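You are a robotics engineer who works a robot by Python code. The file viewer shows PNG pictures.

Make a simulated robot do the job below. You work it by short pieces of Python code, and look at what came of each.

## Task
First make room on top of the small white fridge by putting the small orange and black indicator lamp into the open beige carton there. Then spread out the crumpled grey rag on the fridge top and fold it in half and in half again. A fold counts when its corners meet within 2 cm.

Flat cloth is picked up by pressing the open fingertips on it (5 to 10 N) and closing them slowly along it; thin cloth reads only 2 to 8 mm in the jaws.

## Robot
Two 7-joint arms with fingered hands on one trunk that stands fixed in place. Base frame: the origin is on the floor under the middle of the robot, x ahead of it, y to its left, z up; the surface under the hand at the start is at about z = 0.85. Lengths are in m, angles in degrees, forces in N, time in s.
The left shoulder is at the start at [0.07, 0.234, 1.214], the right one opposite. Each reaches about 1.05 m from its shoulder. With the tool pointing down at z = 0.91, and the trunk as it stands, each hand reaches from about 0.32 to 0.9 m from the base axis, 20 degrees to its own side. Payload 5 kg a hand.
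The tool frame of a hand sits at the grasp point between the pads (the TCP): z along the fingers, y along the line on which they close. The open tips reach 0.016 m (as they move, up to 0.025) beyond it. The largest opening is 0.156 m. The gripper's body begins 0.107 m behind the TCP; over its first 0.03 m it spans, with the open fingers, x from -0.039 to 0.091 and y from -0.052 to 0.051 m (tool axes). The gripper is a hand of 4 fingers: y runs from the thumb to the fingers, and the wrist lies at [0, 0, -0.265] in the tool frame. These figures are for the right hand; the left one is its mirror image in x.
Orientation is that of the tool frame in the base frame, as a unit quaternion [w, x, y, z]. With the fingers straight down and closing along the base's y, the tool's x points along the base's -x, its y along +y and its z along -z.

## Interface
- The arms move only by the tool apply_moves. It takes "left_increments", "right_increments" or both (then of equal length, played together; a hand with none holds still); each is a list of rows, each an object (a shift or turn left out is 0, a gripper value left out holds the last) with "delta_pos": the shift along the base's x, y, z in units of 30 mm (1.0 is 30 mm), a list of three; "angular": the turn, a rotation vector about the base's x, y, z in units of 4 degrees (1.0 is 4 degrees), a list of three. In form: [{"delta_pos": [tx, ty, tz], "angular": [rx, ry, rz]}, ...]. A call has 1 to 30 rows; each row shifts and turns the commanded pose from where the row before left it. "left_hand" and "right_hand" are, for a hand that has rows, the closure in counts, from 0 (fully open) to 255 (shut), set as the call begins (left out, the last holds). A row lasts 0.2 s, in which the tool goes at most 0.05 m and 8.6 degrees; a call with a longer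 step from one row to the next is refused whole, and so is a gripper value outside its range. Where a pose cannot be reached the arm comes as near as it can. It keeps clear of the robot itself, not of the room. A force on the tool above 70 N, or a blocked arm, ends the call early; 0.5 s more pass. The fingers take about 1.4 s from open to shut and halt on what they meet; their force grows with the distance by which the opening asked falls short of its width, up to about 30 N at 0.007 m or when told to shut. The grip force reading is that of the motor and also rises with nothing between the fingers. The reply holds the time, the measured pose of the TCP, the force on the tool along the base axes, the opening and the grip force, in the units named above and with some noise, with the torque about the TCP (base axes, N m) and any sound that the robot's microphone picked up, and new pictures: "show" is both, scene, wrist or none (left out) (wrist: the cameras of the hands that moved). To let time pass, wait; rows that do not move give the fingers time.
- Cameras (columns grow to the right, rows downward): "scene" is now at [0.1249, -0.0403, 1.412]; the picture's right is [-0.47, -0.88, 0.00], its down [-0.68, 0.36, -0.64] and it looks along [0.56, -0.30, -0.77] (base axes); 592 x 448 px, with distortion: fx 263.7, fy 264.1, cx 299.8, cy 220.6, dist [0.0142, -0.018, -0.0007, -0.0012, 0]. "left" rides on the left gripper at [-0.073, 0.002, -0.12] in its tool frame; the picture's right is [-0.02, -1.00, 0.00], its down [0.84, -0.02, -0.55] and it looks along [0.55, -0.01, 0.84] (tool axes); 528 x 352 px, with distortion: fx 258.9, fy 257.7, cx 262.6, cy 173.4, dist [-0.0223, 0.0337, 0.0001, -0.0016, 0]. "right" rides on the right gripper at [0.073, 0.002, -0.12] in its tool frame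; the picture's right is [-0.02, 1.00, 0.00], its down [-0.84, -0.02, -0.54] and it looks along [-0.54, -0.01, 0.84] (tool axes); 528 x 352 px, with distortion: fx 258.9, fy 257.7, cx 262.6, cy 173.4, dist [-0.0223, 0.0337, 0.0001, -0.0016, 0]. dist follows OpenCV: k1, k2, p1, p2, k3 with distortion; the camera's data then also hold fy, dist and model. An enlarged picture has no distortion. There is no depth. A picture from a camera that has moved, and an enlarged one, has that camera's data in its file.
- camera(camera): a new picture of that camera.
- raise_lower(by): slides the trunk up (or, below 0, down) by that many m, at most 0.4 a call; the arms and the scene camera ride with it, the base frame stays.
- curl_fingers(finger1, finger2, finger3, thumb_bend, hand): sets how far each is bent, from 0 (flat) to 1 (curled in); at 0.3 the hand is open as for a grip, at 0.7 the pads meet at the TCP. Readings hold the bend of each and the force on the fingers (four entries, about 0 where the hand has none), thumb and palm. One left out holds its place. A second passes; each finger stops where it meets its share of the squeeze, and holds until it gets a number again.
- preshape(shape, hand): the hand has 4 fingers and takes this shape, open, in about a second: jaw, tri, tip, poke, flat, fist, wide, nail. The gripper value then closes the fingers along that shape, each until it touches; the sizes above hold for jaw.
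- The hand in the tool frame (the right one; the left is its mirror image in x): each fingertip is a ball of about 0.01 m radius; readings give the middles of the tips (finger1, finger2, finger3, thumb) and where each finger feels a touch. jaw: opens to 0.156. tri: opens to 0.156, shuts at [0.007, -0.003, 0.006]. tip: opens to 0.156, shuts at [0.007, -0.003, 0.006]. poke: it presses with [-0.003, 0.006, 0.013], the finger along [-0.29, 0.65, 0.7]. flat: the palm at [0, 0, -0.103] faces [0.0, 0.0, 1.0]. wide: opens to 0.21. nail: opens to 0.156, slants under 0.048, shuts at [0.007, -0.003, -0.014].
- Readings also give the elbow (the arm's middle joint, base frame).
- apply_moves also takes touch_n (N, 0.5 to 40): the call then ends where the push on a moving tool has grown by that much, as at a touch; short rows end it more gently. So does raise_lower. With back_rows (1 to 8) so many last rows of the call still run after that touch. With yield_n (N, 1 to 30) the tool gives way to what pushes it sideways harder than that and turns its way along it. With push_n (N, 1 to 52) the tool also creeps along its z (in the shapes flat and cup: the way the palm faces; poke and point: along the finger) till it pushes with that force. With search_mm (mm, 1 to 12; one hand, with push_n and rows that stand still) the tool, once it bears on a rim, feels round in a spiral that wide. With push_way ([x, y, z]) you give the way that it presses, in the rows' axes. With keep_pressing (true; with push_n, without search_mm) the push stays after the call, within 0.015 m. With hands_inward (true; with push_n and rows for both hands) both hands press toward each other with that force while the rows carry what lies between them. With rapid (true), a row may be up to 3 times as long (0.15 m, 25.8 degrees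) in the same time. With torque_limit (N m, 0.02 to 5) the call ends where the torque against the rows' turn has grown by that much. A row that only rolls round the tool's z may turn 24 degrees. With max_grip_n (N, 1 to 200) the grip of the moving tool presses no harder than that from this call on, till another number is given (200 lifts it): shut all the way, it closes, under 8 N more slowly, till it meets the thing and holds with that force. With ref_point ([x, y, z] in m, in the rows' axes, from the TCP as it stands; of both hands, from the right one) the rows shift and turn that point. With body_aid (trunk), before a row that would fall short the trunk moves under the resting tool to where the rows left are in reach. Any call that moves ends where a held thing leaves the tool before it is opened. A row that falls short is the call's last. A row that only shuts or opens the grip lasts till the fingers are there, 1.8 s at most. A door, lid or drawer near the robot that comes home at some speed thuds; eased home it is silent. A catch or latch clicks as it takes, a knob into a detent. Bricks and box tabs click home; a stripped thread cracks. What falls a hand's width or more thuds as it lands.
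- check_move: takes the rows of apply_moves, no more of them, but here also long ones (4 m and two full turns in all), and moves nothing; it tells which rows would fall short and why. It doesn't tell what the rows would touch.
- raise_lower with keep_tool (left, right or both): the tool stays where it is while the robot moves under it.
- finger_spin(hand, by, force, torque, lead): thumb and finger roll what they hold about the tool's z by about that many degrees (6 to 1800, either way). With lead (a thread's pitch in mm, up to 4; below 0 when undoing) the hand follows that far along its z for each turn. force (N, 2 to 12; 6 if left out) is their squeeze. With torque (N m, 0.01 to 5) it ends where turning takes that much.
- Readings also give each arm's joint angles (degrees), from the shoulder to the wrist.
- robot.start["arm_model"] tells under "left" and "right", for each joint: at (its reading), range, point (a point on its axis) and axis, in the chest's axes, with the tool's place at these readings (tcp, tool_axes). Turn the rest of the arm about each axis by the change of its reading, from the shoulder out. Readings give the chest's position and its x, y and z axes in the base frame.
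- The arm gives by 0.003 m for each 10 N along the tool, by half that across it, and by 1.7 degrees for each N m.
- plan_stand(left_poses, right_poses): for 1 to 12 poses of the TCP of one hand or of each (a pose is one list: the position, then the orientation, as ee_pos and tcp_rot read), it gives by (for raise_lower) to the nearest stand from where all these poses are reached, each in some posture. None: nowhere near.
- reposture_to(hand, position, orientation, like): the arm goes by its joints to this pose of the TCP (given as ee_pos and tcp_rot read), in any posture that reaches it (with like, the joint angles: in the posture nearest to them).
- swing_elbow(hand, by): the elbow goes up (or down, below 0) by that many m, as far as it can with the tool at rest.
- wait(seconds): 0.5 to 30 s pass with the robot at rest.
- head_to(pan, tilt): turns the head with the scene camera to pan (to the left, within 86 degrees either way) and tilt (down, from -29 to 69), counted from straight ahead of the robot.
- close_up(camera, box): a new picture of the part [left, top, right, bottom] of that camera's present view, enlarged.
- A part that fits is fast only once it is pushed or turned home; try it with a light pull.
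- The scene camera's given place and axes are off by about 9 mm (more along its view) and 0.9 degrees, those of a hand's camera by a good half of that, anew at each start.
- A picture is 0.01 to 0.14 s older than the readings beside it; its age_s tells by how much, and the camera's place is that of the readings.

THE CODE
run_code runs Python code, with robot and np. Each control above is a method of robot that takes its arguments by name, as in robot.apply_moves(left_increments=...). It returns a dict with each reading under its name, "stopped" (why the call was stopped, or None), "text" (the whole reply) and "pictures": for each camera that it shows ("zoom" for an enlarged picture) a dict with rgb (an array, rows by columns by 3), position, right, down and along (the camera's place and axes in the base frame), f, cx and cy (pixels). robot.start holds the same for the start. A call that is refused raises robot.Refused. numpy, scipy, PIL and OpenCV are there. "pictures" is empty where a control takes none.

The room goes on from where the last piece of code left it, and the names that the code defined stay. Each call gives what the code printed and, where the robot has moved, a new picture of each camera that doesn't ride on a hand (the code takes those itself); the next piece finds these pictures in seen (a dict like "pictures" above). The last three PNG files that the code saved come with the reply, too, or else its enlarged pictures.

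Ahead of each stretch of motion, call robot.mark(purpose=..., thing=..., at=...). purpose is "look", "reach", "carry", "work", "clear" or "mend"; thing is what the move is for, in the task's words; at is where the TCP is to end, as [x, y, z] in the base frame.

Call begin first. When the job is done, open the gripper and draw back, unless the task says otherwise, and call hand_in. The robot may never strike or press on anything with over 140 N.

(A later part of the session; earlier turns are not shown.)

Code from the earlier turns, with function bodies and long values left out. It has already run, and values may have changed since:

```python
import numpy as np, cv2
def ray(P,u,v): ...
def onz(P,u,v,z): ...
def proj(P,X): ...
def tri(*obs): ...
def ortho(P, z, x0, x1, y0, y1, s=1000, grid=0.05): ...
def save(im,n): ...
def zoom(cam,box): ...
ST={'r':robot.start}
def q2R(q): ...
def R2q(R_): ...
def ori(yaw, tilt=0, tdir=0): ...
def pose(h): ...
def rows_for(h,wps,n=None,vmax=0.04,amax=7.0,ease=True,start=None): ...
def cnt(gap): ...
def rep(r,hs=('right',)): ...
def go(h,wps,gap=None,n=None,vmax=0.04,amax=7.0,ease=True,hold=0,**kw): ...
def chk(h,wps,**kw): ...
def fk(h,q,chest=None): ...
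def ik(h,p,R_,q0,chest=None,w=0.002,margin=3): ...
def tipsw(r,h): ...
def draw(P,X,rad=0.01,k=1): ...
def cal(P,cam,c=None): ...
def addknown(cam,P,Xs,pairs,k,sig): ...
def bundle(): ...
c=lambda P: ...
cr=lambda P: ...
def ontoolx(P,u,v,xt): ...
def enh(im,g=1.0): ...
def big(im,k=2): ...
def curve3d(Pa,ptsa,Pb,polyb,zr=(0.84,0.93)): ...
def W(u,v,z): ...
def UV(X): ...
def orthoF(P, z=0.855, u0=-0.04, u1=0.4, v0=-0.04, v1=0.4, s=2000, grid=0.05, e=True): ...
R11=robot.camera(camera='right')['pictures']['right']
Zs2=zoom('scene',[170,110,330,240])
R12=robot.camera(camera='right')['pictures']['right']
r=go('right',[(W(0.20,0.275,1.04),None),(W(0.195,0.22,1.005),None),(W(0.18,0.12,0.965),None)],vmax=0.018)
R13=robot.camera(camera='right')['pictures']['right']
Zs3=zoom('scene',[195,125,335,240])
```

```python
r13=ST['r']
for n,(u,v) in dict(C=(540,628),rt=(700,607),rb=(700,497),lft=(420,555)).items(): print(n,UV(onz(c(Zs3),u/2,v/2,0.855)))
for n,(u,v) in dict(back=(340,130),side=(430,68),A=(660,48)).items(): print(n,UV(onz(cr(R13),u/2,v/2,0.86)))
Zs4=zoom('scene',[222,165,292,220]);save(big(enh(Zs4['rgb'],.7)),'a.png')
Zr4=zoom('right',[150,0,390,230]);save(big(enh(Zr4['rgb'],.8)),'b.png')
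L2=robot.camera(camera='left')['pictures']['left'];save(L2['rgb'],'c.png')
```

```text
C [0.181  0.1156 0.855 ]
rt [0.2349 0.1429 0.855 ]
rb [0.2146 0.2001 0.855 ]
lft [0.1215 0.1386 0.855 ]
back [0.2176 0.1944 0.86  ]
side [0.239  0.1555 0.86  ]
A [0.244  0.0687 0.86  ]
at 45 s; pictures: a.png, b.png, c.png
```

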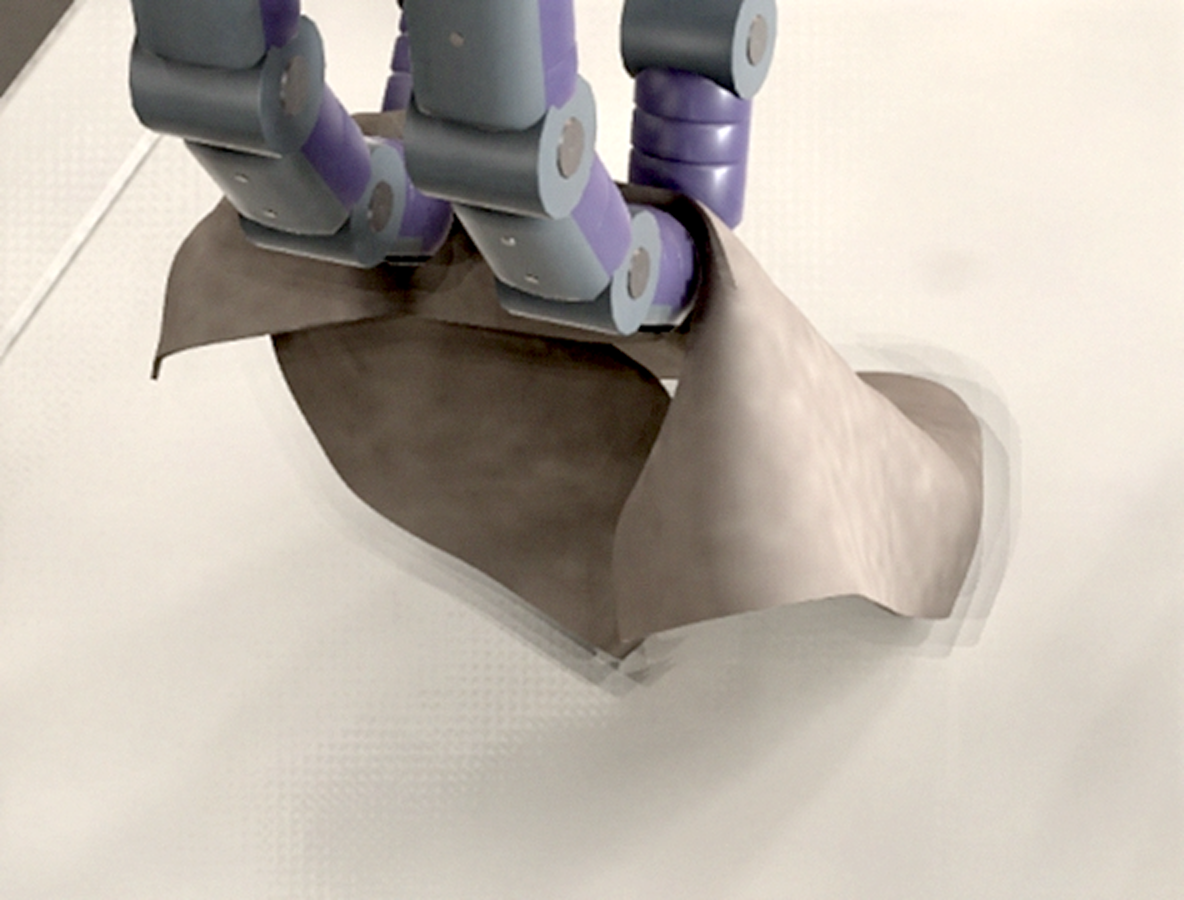

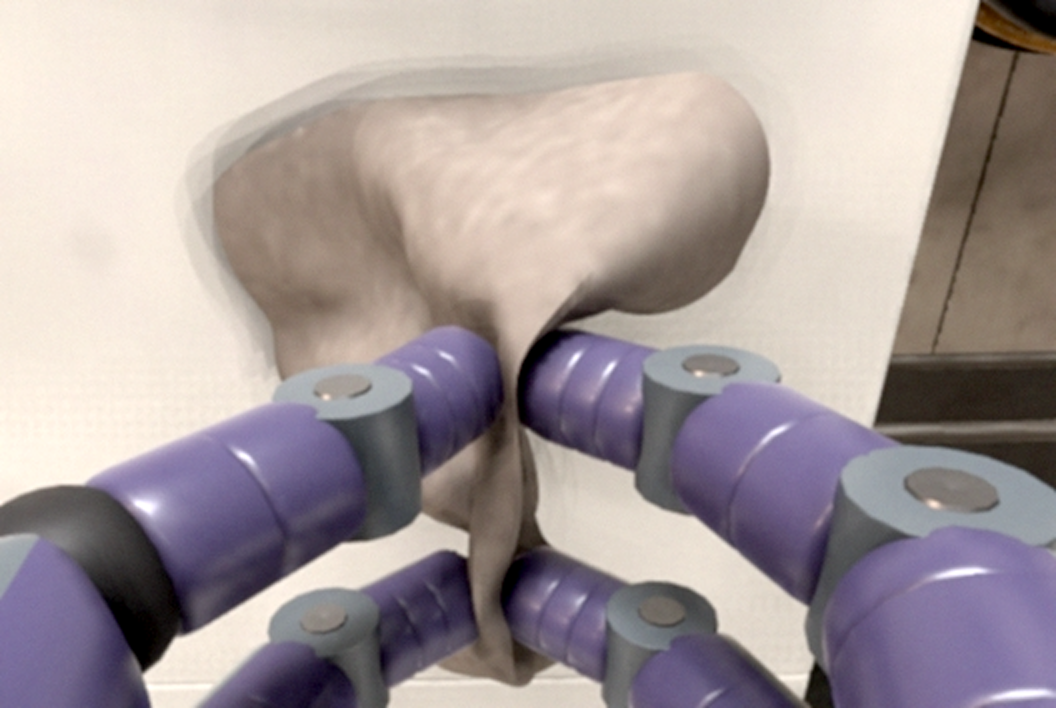

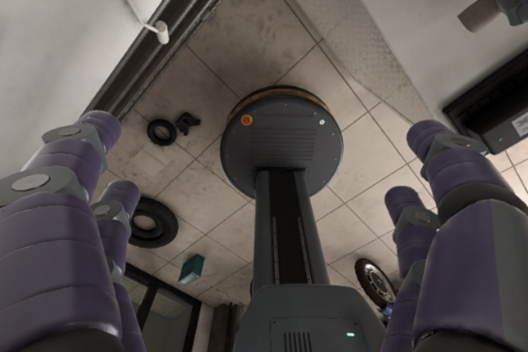

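```python
robot.mark(purpose='work',thing='grey rag',at=list(map(float,W(0.19,0.29,0.88))))
r=go('right',[(W(0.185,0.19,0.972),None),(W(0.19,0.245,0.955),None),(W(0.195,0.28,0.925),None)],vmax=0.016)
R14=robot.camera(camera='right')['pictures']['right']
save(big(enh(R14['rgb'],.8)),'a.png')
Zs3=zoom('scene',[225,130,325,210]);save(big(enh(Zs3['rgb'],.8)),'b.png')
```

```text
t 48.4 stopped None
right pos [0.7572, -0.3041, 0.9253] rot [0.0, -0.383, 0.924, -0.002] F [0.8, 0.8, 0.9] gap 0.0 grip 14.8
  ff [0.0, 0.1, 0.0, 0.0, 0.0, 0.0] tips [[0.0221, 0.011, 0.0074], [-0.0234, 0.0068, 0.0072], [-0.022, -0.0112, 0.0057], [0.0224, -0.0081, 0.0071]] 
  q [92.1, 41.2, -98.0, 55.6, -85.2, 85.4, 59.1] elbow [0.3578, -0.4384, 1.2209]
at 49 s; pictures: scene, a.png, b.png
```

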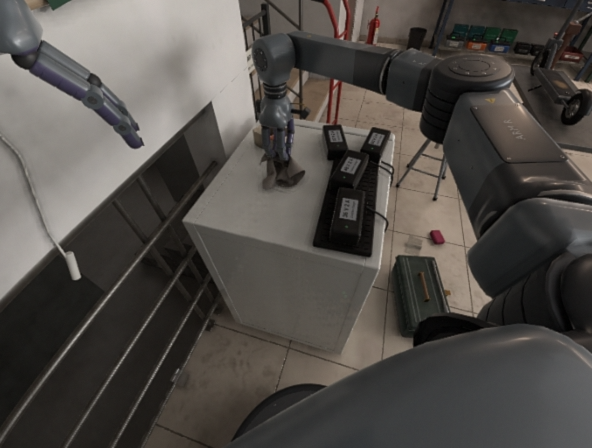

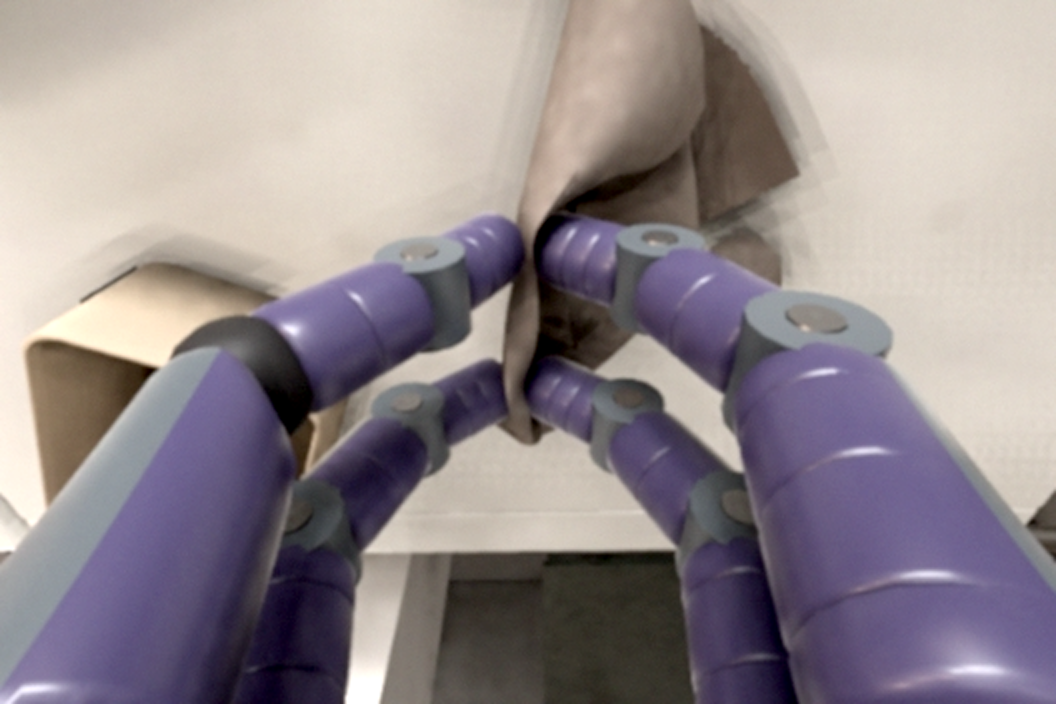

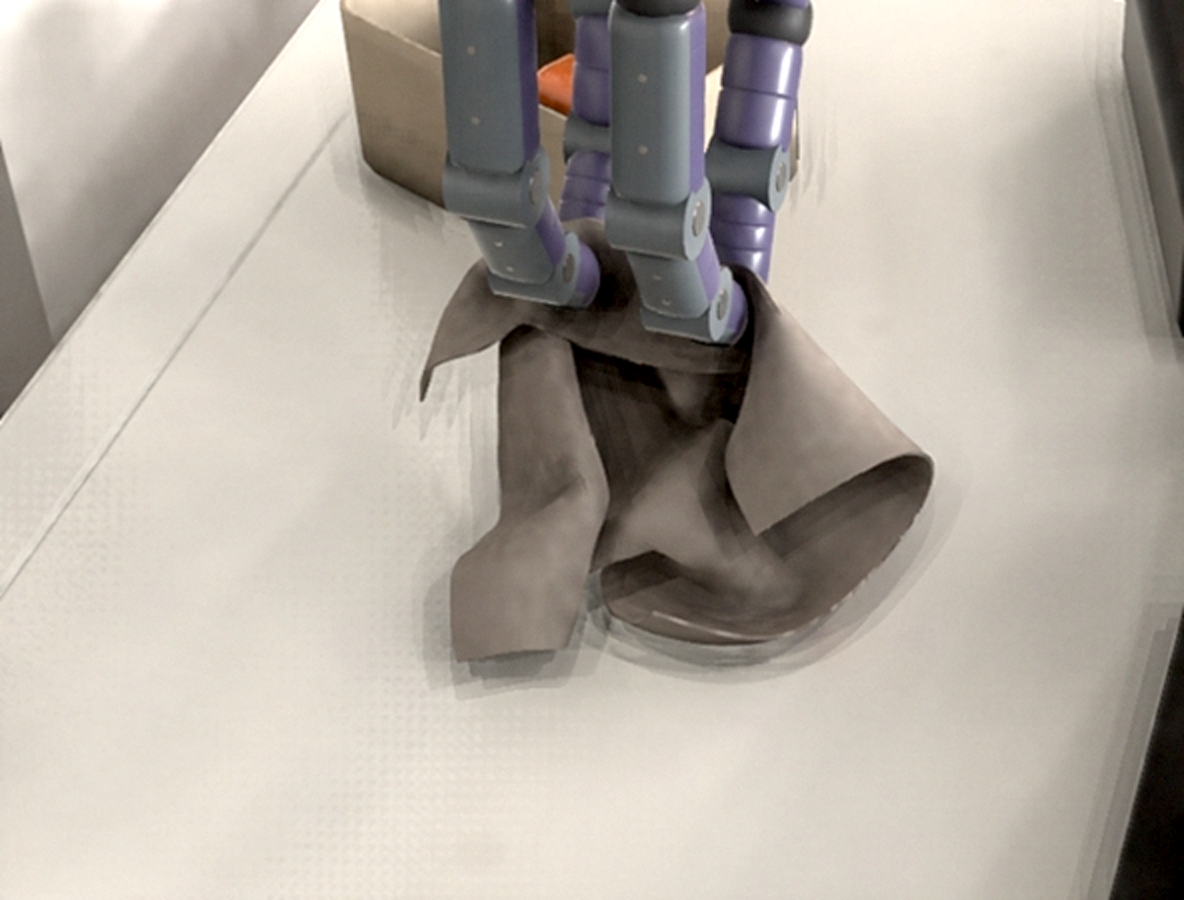

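```python
r14=ST['r']
Zs4=zoom('scene',[254,155,308,197]);save(big(enh(Zs4['rgb'],.7)),'a.png')
Zr4=zoom('right',[250,0,450,190]);save(big(enh(Zr4['rgb'],.7)),'b.png')
for n,(u,v) in dict(C1=(458,660),C2=(560,652),C3=(452,575),D=(605,600),D2=(760,642),B=(423,400),A=(760,535)).items(): print(n,UV(onz(c(Zs3),u/2,v/2,0.858)))
```

```text
C1 [0.1718 0.1782 0.858 ]
C2 [0.1974 0.1891 0.858 ]
C3 [0.1573 0.2101 0.858 ]
D [0.202  0.2124 0.858 ]
D2 [0.2486 0.2083 0.858 ]
B [0.1201 0.28   0.858 ]
A [0.2349 0.2505 0.858 ]
at 53 s; pictures: a.png, b.png
```

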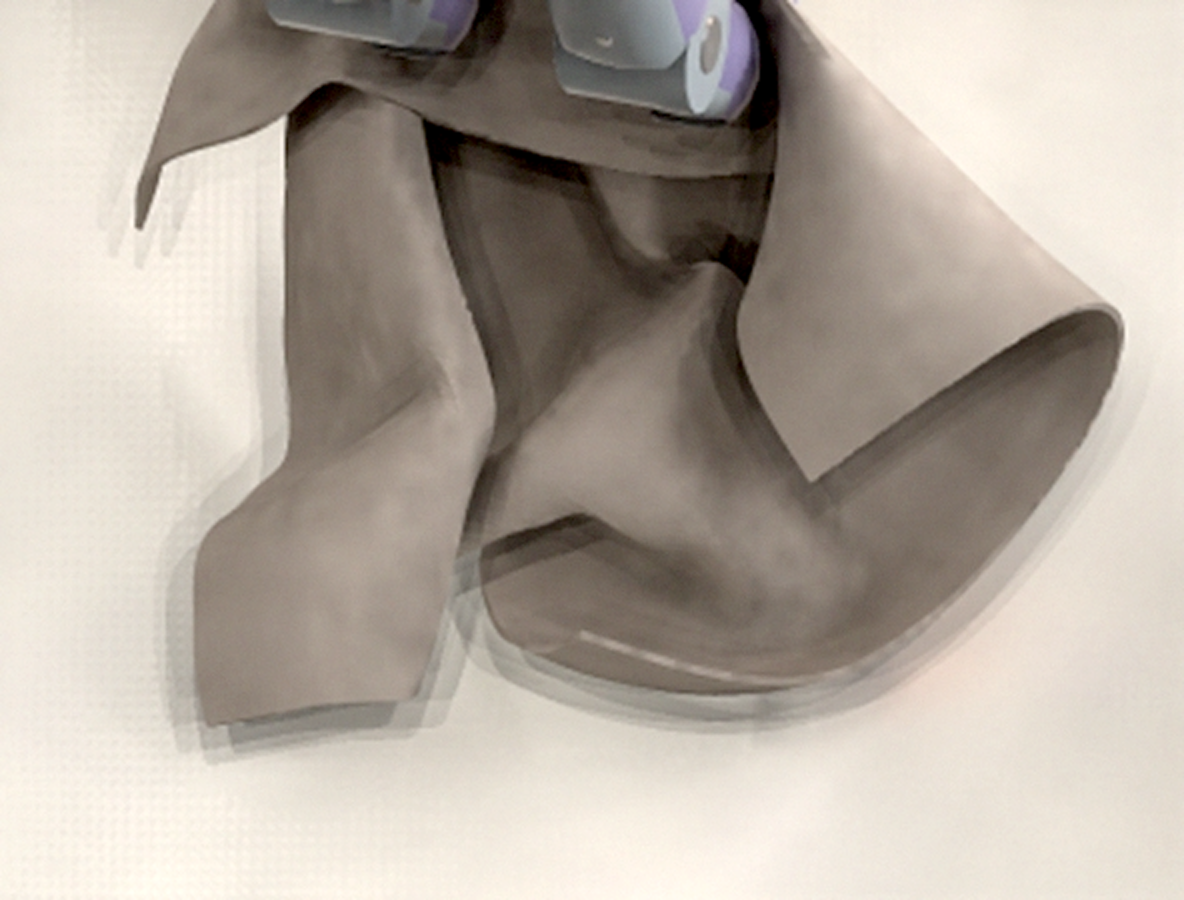

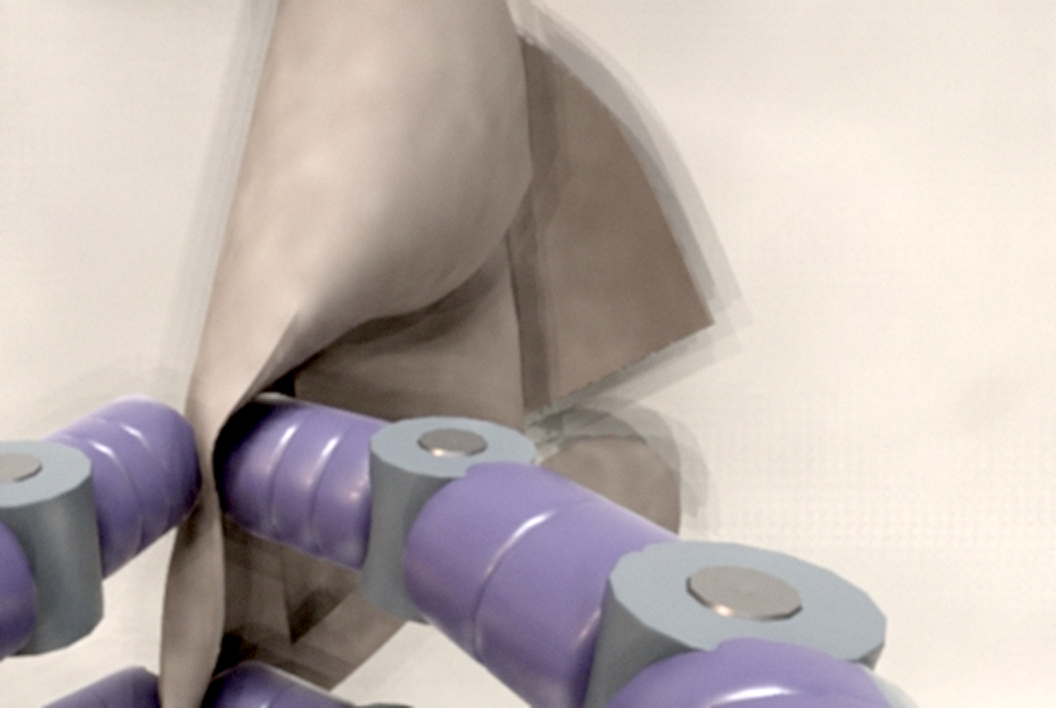

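```python
X,e=tri((c(Zs4),580/2,635/2),(cr(Zr4),712/2,322/2));print('D',UV(X),e)
print('C',UV(onz(c(Zs4),210/2,722/2,0.856)),'B',UV(onz(c(Zs4),138/2,230/2,0.862)))
save(orthoF(c(Zs3),0.858,0.05,0.35,0.1,0.36,s=3000,grid=0.02),'a.png')
# left arm postures
ql=np.array(ST['r']['left_joint angles'])
for P_,O_ in [(W(0.17,0.19,0.87),ori(45,20,-45)),(W(0.17,0.19,0.87),ori(-45,20,-45)),(W(0.08,0.06,0.87),ori(45)),(W(0.08,0.26,0.87),ori(45,20,-45)),(W(0.08,0.26,1.06),ori(45,20,-45)),(W(0.1,0.0,1.0),ori(45))]:
    for q0 in ([90,40,90,70,85,80,-20],[70,30,60,70,100,80,-20],ql):
        q,e,a,pts=ik('left',P_,O_,q0);print(q.round(0),round(e,4),round(a,1),'elbow uv',UV(pts[3]),'wrist',UV(pts[5]))
    print()
```

```text
D [0.2254 0.1919 0.8761] [0.0011, 0.0011]
C [0.1709 0.1803 0.856 ] B [0.1221 0.2746 0.862 ]
[ 81. -20. 144.   5.  60.  75. -38.] 0.0614 21.4 elbow uv [ 0.1422 -0.281   1.1355] wrist [0.0153 0.1322 1.099 ]
[ 77. -20.  41.   5. 161.  78. -36.] 0.0647 20.8 elbow uv [ 0.1367 -0.2785  1.1605] wrist [0.0141 0.1302 1.0997]
[-63. 144.  48. 104. -65.  17.   2.] 0.1925 25.1 elbow uv [-0.0253 -0.5225  1.3308] wrist [ 0.0776 -0.1549  1.1447]

[ 78. -20. 144.  21.  93.  68. 169.] 0.0944 50.0 elbow uv [ 0.1455 -0.2844  1.1179] wrist [-0.0549  0.0788  0.9887]
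[ 78. -20. 144.  21.  93.  68. 169.] 0.0944 50.0 elbow uv [ 0.1455 -0.2844  1.1179] wrist [-0.0549  0.0788  0.9887]
[-63. 144.  48. 104. -65.  17. -88.] 0.1925 25.1 elbow uv [-0.0253 -0.5225  1.3308] wrist [ 0.0776 -0.1549  1.1447]

[ 85. -20. 144.   5.  37.  94. -28.] 0.0361 13.6 elbow uv [ 0.1388 -0.2777  1.1585] wrist [0.0186 0.1361 1.1226]
[ 80. -20.  17.   5. 161.  98. -26.] 0.0348 13.1 elbow uv [ 0.1448 -0.2707  1.1876] wrist [0.029  0.1395 1.1232]
[-63. 144.  48.  99. -66.  38.   2.] 0.1034 25.2 elbow uv [-0.0253 -0.5225  1.3307] wrist [ 0.0419 -0.1427  1.1532]

[ 82. -20. 144.   5.  55.  61. -37.] 0.0297 9.7 elbow uv [ 0.1412 -0.2801  1.1413] wrist [0.0166 0.1337 1.1062]
[ 77. -20.  35.   5. 161.  65. -35.] 0.032 9.0 elbow uv [ 0.1381 -0.2765  1.1677] wrist [0.018  0.1329 1.1069]
[-63. 144.  43.  98. -45.  13. -21.] 0.2322 28.2 elbow uv [-0.0262 -0.5236  1.3287] wrist [ 0.0186 -0.1416  1.1463]

[ 97. -20. 144.   5.  58.  76. -32.] 0.0309 9.8 elbow uv [ 0.1357 -0.2746  1.23  ] wrist [0.0131 0.1358 1.2986]
[ 93. -20.  39.   5. 161.  79. -30.] 0.0338 9.4 elbow uv [ 0.1362 -0.2766  1.2557] wrist [0.0128 0.1341 1.2987]
[-63. 144.  60.  92. -61.  26.  -4.] 0.168 30.8 elbow uv [-0.0226 -0.5204  1.3368] wrist [ 0.0324 -0.1064  1.2593]

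[ 95. -20. 144.   5.  39. 112. -28.] 0.0665 21.6 elbow uv [ 0.1355 -0.2743  1.2162] wrist [0.0148 0.1399 1.2474]
[ 89. -20.  20.   5. 161. 112. -26.] 0.0811 17.8 elbow uv [ 0.1435 -0.2714  1.2427] wrist [0.0237 0.1427 1.2438]
[-63. 144.  63.  96. -68.  62.   7.] 0.0459 15.6 elbow uv [-0.022  -0.5201  1.3385] wrist [ 0.073  -0.1132  1.2632]
at 53 s; pictures: a.png
```

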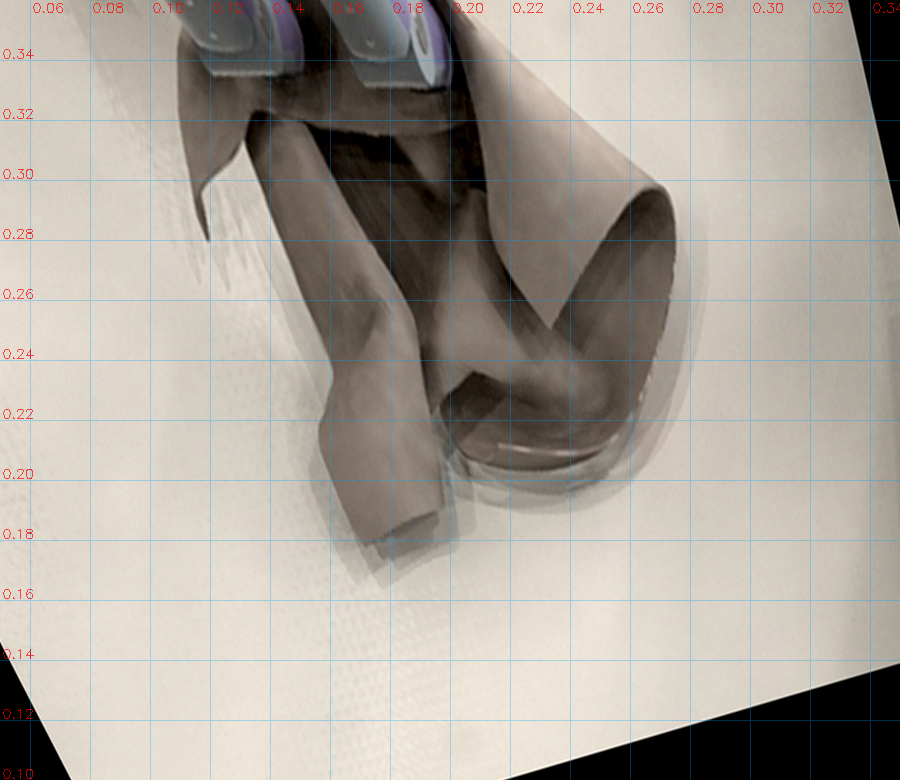

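```python
for P_,O_ in [(W(0.17,0.19,0.87),ori(45,10,-45)),(W(0.17,0.19,0.87),ori(-45,20,-45)),(W(0.08,0.06,0.87),ori(45)),(W(0.08,0.26,0.87),ori(45,22,-45)),(W(0.08,0.26,1.06),ori(45,25,-45)),(W(0.1,0.0,1.0),ori(45)),(W(0.1,0.0,1.0),ori(-135)),(W(0.1,0.0,1.0),ori(135))]:
    for q0 in ([90,10,-95,60,-85,80,-20],[70,0,-60,60,-100,80,-100]):
        q,e,a,pts=ik('left',P_,O_,q0);print(q.round(0),round(e,4),round(a,1),'elbow uv',UV(pts[3]),'wrist',UV(pts[5]))
    print()
print(UV(ST['r']['left_elbow']),UV(ST['r']['left_ee_pos']))
print('wall',UV([1.0026,-0.1823,1.0119]),UV([0.554,0.239,0.928]))
```

```text
[ 85. -11. -97.  33. -88.  73.  -0.] 0.0 0.0 elbow uv [ 0.1364 -0.2755  1.1825] wrist [0.17   0.1441 1.1306]
[  74.  -12.  -67.   34. -120.   81.   -2.] 0.0 0.0 elbow uv [ 0.1439 -0.2799  1.1364] wrist [0.17   0.1441 1.1306]

[ 85.  -1. -97.  51. -92.  62. -82.] 0.0 0.0 elbow uv [ 0.083  -0.3107  1.1824] wrist [0.17   0.0995 1.1187]
[  71.   -2.  -71.   52. -118.   73.  -85.] 0.0 0.0 elbow uv [ 0.0948 -0.3185  1.1133] wrist [0.17   0.0995 1.1187]

[ 88.  10. -99.  57. -87.  81.   2.] 0.0 0.0 elbow uv [ 0.0338 -0.3569  1.1971] wrist [0.08   0.06   1.1346]
[  69.    8.  -65.   58. -120.   97.   -2.] 0.0 0.0 elbow uv [ 0.0526 -0.3627  1.1026] wrist [0.08   0.0601 1.1346]

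[  86.  -20. -144.   10.  -30.   56.  -22.] 0.0034 1.1 elbow uv [ 0.1732 -0.2607  1.1652] wrist [0.0819 0.153  1.1139]
[  77.  -20.  -41.    9. -136.   63.  -21.] 0.0037 1.2 elbow uv [ 0.1752 -0.2596  1.1672] wrist [0.0823 0.1524 1.1137]

[ 96. -15. -90.  15. -80.  71. -16.] 0.0 0.0 elbow uv [ 0.1556 -0.2663  1.2507] wrist [0.08   0.1482 1.2998]
[  92.  -16.  -62.   15. -109.   75.  -16.] 0.0 0.0 elbow uv [ 0.1559 -0.2653  1.2415] wrist [0.08   0.1482 1.2998]

[ 98.  20. -95.  75. -82.  90.   9.] 0.0 0.0 elbow uv [-0.0018 -0.4117  1.2597] wrist [0.1    0.0001 1.2646]
[  73.   15.  -59.   76. -114.  110.    6.] 0.0 0.0 elbow uv [ 0.0179 -0.3942  1.1302] wrist [0.1    0.0001 1.2646]

[  92.   21.  -86.   76.  -90.   95. -169.] 0.0017 1.2 elbow uv [-0.0042 -0.4108  1.2286] wrist [ 0.1037 -0.0022  1.2645]
[  92.   21.  -86.   76.  -90.   95. -169.] 0.0017 1.2 elbow uv [-0.0042 -0.4107  1.2278] wrist [ 0.1037 -0.0022  1.2645]

[101.  20. -99.  75. -79.  88.  99.] 0.0 0.0 elbow uv [ 0.0005 -0.4121  1.2747] wrist [0.1    0.0001 1.2646]
[ 152.   -3. -144.  119. -119.   17. -169.] 0.0574 43.8 elbow uv [ 0.1958 -0.4282  1.5126] wrist [ 0.2025 -0.1904  1.1607]

[ 0.0689 -0.5973  1.4812] [ 0.0712 -0.172   1.2157]
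wall [-0.0644  0.3685  1.0119] [-0.0451 -0.2466  0.928 ]
at 53 s; pictures: none, as the robot has not moved
```

```python
robot.mark(purpose='look',thing='wall beside the left arm',at=list(map(float,ST['r']['left_ee_pos'])))
r=robot.head_to(pan=42,tilt=30);ST['r']=r
H1=r['pictures']['scene'];print({k:v for k,v in H1.items() if k!='rgb'})
def grid_wall(P,u,k=2):
    im=big(P['rgb'],k).copy()
    for v in np.arange(-1.2,0.41,0.2):
        X=np.array([W(u,v,z) for z in np.linspace(0,1.8,37)]);ok=(X-P['position'])@P['along']>0.08
        uv=proj(P,X[ok]) if ok.any() else []
        for a,x in zip(uv,X[ok]):
            if np.abs(a).max()<700 and np.linalg.norm(x-P['position'])/((x-P['position'])@P['along'])<2: cv2.circle(im,(int(a[0]*k),int(a[1]*k)),2 if abs(x[2]-1)>0.01 else 5,(255,0,0),-1)
    return im
save(grid_wall(c(H1),-0.064),'a.png');save(grid_wall(L2,-0.064),'b.png')
```

```text
{'position': array([0.1259, 0.0677, 1.4462]), 'right': array([ 0.6679, -0.7442, -0.0002]), 'down': array([-0.3718, -0.3334, -0.8664]), 'along': array([ 0.6447,  0.5787, -0.4994]), 'f': 263.7, 'cx': 299.8, 'cy': 220.6, 'fy': 264.1, 'dist': array([ 0.0142, -0.018 , -0.0007, -0.0012,  0.    ]), 'model': 'radial', 'age_s': 0.042}
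at 54 s; pictures: scene, a.png, b.png
```

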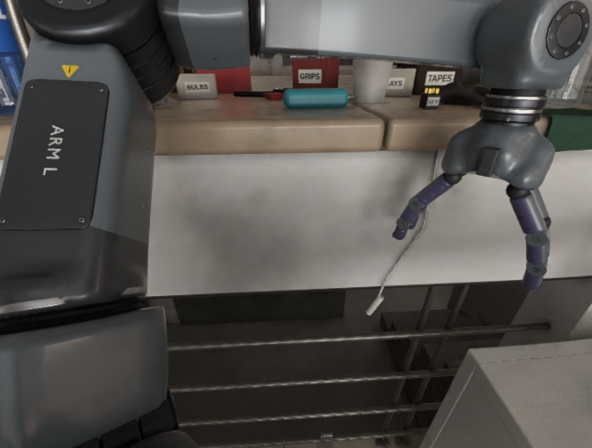

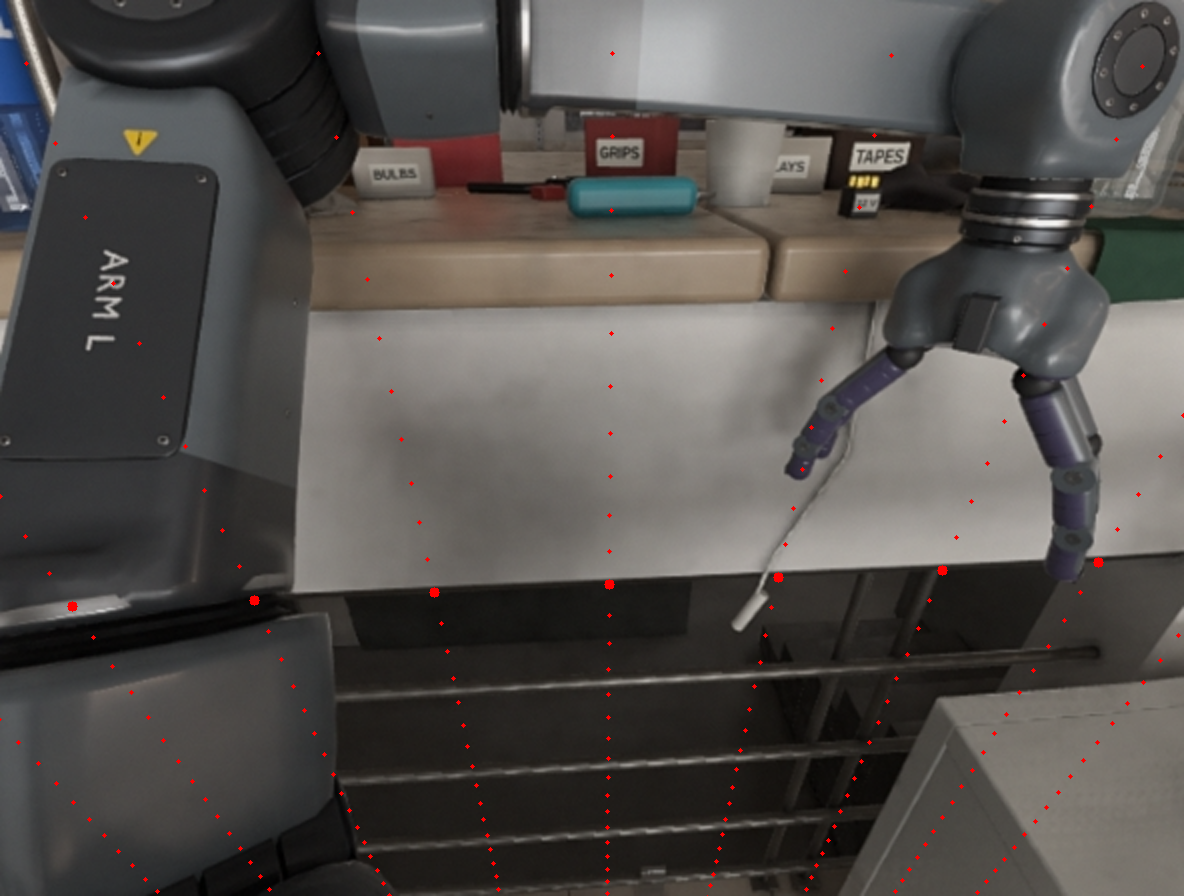

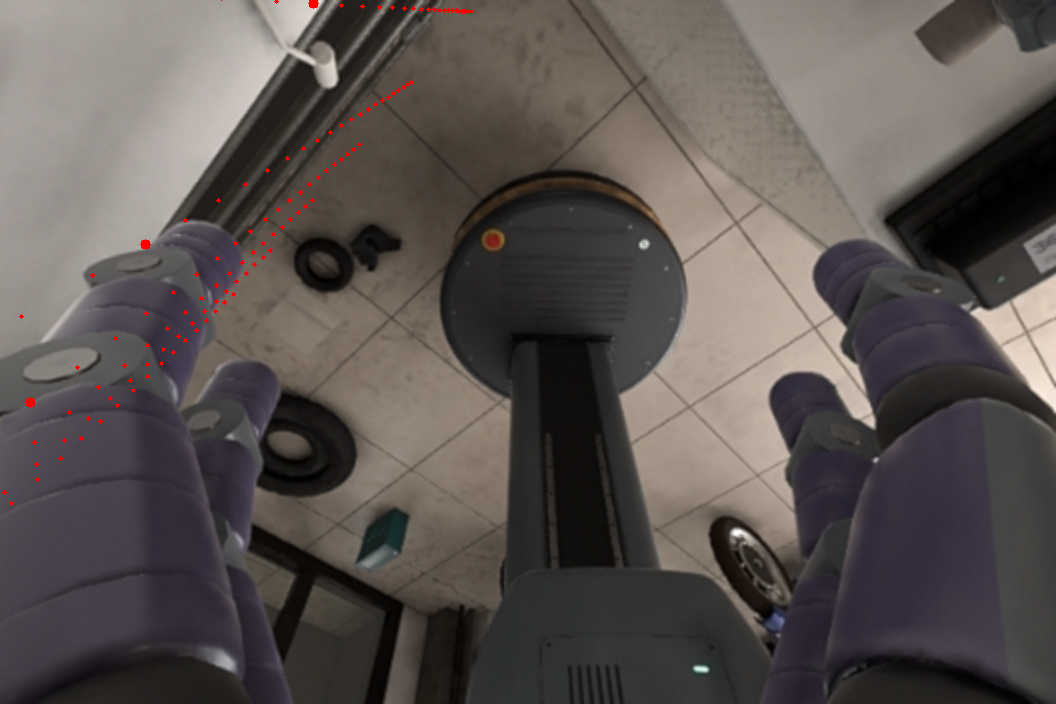

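```python
ZH1=zoom('scene',[340,80,460,170]);save(big(ZH1['rgb']),'a.png')
r=robot.head_to(pan=-2,tilt=36);ST['r']=r
H2=r['pictures']['scene'];save(big(H2['rgb']),'b.png')
uv=proj(c(H2),W(-0.04,-0.25,1.31))[0];print(uv)
ZH2=zoom('scene',[max(0,int(uv[0]-70)),max(0,int(uv[1]-55)),max(0,int(uv[0]-70))+160,max(0,int(uv[1]-55))+120]);save(big(ZH2['rgb']),'c.png')
```

```text
[134.2702 135.4441]
at 60 s; pictures: scene, a.png, b.png, c.png
```

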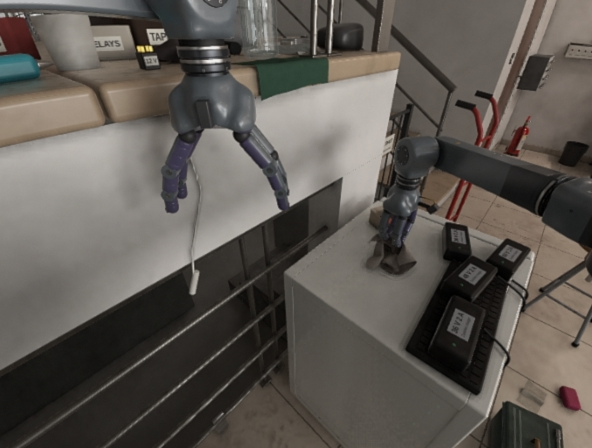

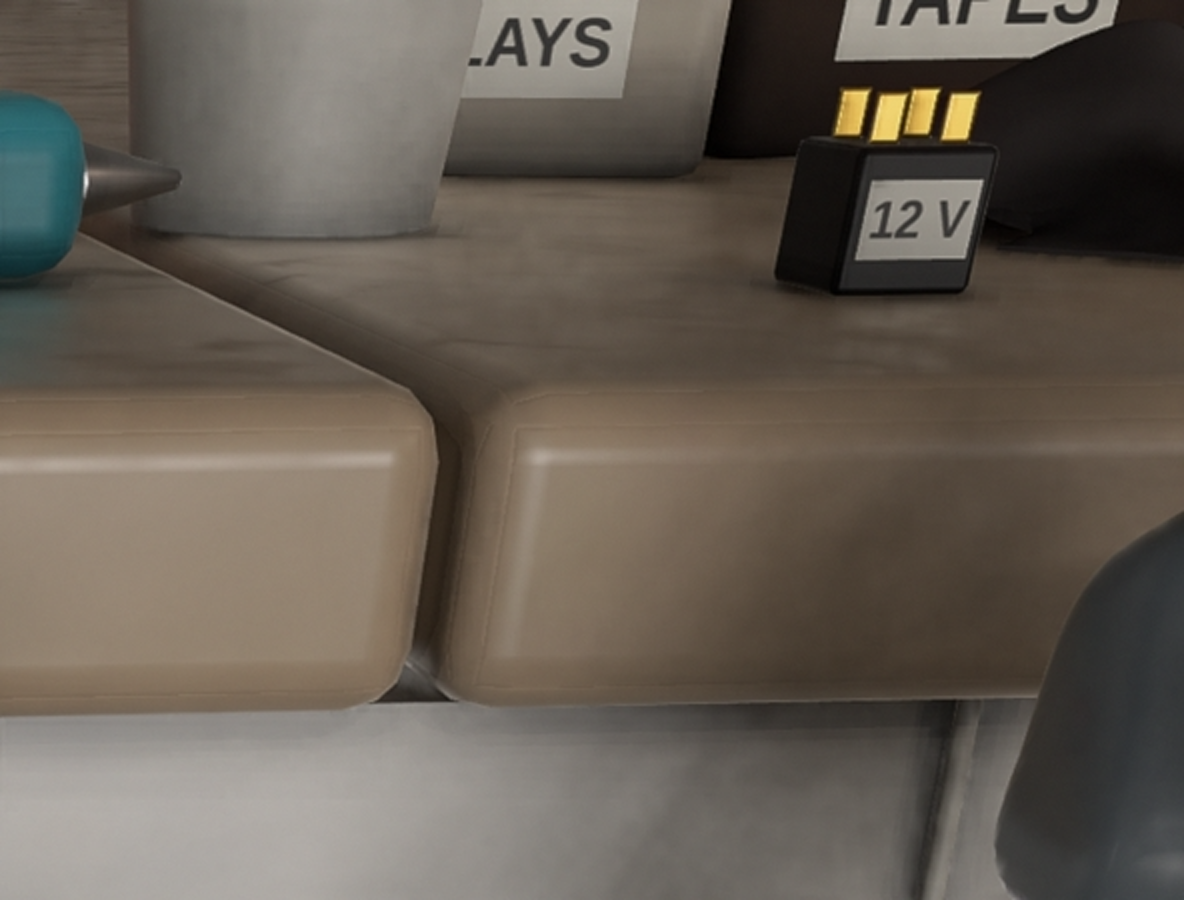

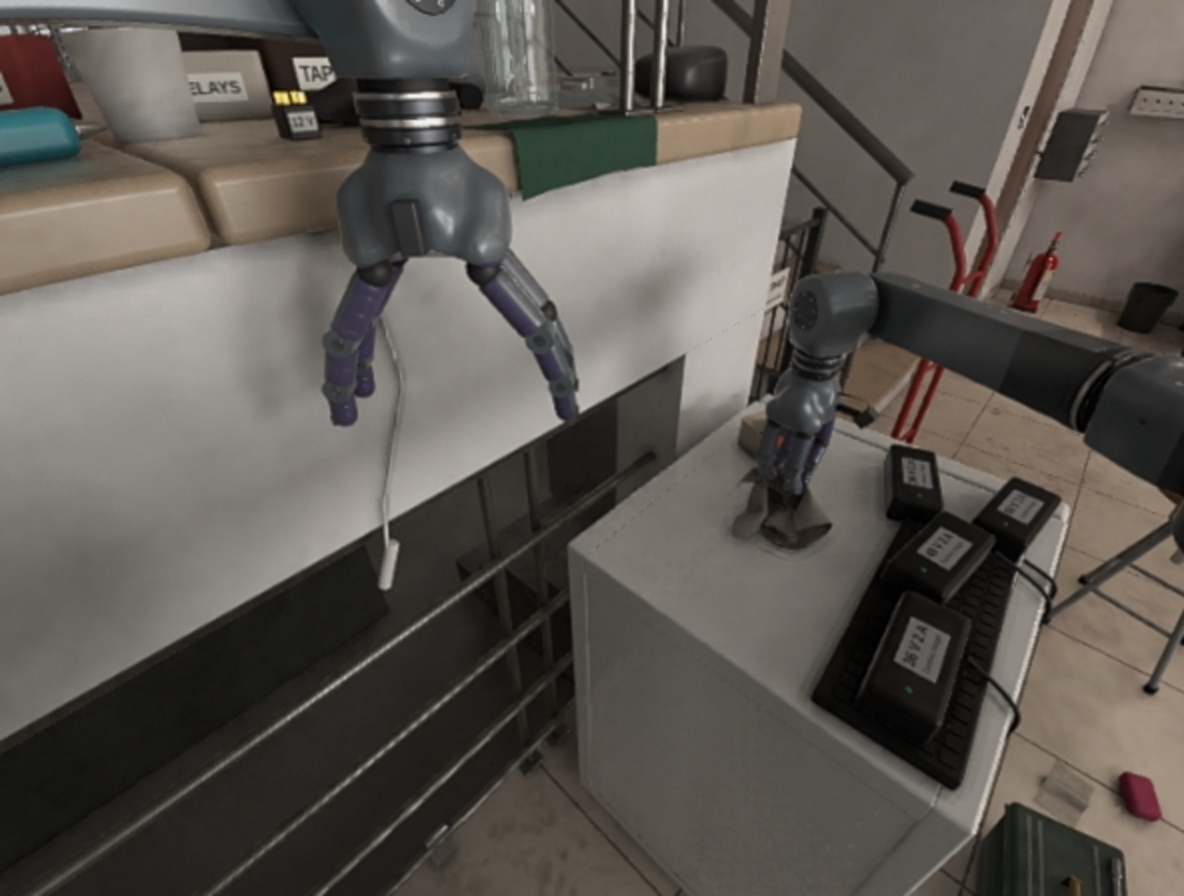

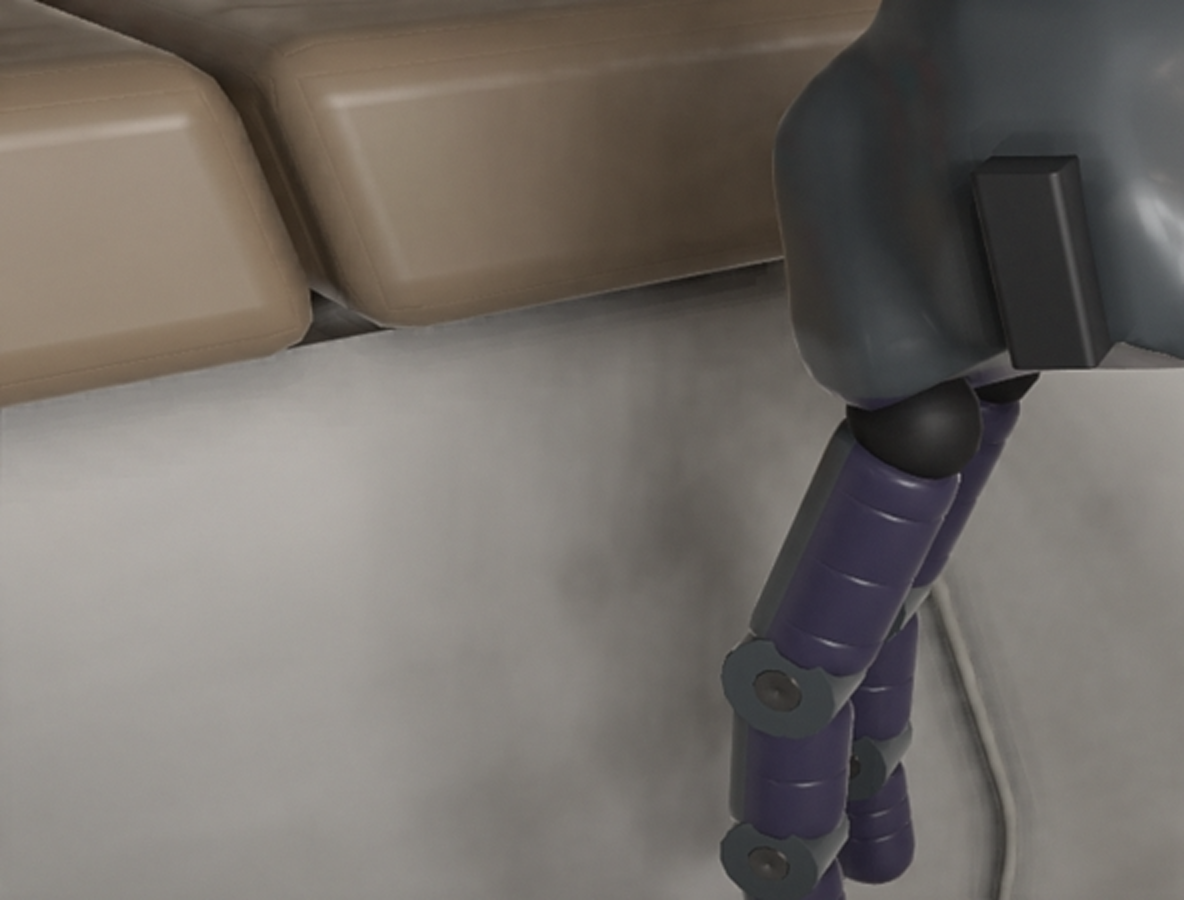

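```python
for n,a,b in [('sill low',(373,661),(262,308)),('sill hi',(392,454),(188,118)),('sill hi2',(521,452),(332,100)),('gap',(408,660),(312,290))]:
    X,e=tri((c(ZH1),a[0]/2,a[1]/2),(c(ZH2),b[0]/2,b[1]/2));print(n,UV(X),e)
X,e=tri((c(H1),738/2,628/2),(c(H2),385/2,586/2),(L2,328/2,84/2));print('cord',UV(X),e)
robot.mark(purpose='work',thing='grey rag',at=list(map(float,W(0.222,0.312,0.885))))
r=robot.head_to(pan=-20,tilt=45);ST['r']=r
r=go('right',[(W(0.215,0.305,0.905),None),(W(0.222,0.312,0.884),None)],vmax=0.014)
robot.mark(purpose='clear',thing='grey rag',at=list(map(float,W(0.25,0.30,1.0))))
r=rep(robot.apply_moves(right_increments=[{}]*2,right_hand=cnt(0.04)))
r=go('right',[(W(0.224,0.325,0.925),None),(W(0.24,0.31,0.99),None)],vmax=0.025,hold=2)
R15=robot.camera(camera='right')['pictures']['right']
save(big(enh(R15['rgb'],.8)),'a.png')
S5=robot.camera(camera='scene')['pictures']['scene']
def zbox(Pc,pts,cam='scene',m=6,asp=None):
    uv=proj(Pc,np.array(pts));a=uv.min(0)-m;b=uv.max(0)+m
    Wd,Hh=Pc['rgb'].shape[1],Pc['rgb'].shape[0];asp=Wd/Hh
    w,h=b-a;cx,cy=(a+b)/2;w=max(w,h*asp);h=w/asp
    x0=np.clip(cx-w/2,0,max(0,Wd-w));y0=np.clip(cy-h/2,0,max(0,Hh-h))
    return [int(x0),int(y0),int(min(Wd,x0+w)),int(min(Hh,y0+h))]
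def sz(u0,u1,v0,v1,z1=0.855):
    S=robot.camera(camera='scene')['pictures']['scene']
    return zoom('scene',zbox(c(S),[W(u,v,z) for u in(u0,u1) for v in(v0,v1) for z in (0.855,z1)],m=2))
Zs5=sz(0.1,0.33,0.14,0.36);save(big(enh(Zs5['rgb'],.8)),'b.png')
```

```text
sill low [-0.0243 -0.2893  1.3431] [0.0002, 0.0002]
sill hi [-0.0412 -0.2849  1.3718] [0.0002, 0.0002]
sill hi2 [-0.0531 -0.2591  1.3699] [0.0, 0.0]
gap [-0.0402 -0.2775  1.3402] [0.0008, 0.0008]
cord [-0.0462 -0.2467  0.939 ] [0.001, 0.0014, 0.0004]
t 62.7 stopped None
right pos [0.7584, -0.3441, 0.8826] rot [0.001, -0.384, 0.923, -0.003] F [-0.1, 0.2, 0.3] gap 0.0 grip 15.1
  ff [0.0, 0.0, 0.1, 0.1, 0.1, 0.0] tips [[0.0221, 0.011, 0.0074], [-0.0234, 0.0068, 0.0072], [-0.022, -0.0112, 0.0057], [0.0224, -0.0081, 0.0071]] 
  q [88.6, 42.4, -98.2, 52.2, -85.5, 82.1, 54.5] elbow [0.3497, -0.4479, 1.2024]
t 63.9 stopped None
right pos [0.7586, -0.344, 0.8827] rot [0.001, -0.384, 0.923, -0.003] F [0.6, 0.3, -0.3] gap 0.0405 grip 0.1
  ff [0.1, 0.0, 0.0, 0.1, 0.0, 0.0] tips [[0.022, 0.0303, 0.0066], [-0.0218, 0.0305, 0.0068], [-0.0224, -0.03, 0.0055], [0.0215, -0.0299, 0.0061]] 
  q [88.6, 42.4, -98.2, 52.2, -85.5, 82.0, 54.4] elbow [0.3497, -0.4479, 1.2024]
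t 65.9 stopped None
right pos [0.7469, -0.3571, 0.9902] rot [0.001, -0.384, 0.923, -0.003] F [-0.3, -0.5, 0.6] gap 0.0405 grip 0.0
  ff [0.1, 0.1, 0.1, 0.0, 0.0, 0.0] tips [[0.022, 0.0303, 0.0066], [-0.0218, 0.0305, 0.0068], [-0.0224, -0.03, 0.0055], [0.0215, -0.0299, 0.0061]] 
  q [96.7, 46.0, -96.8, 56.3, -85.3, 90.8, 54.9] elbow [0.3375, -0.464, 1.2446]
at 66 s; pictures: scene, a.png, b.png
```

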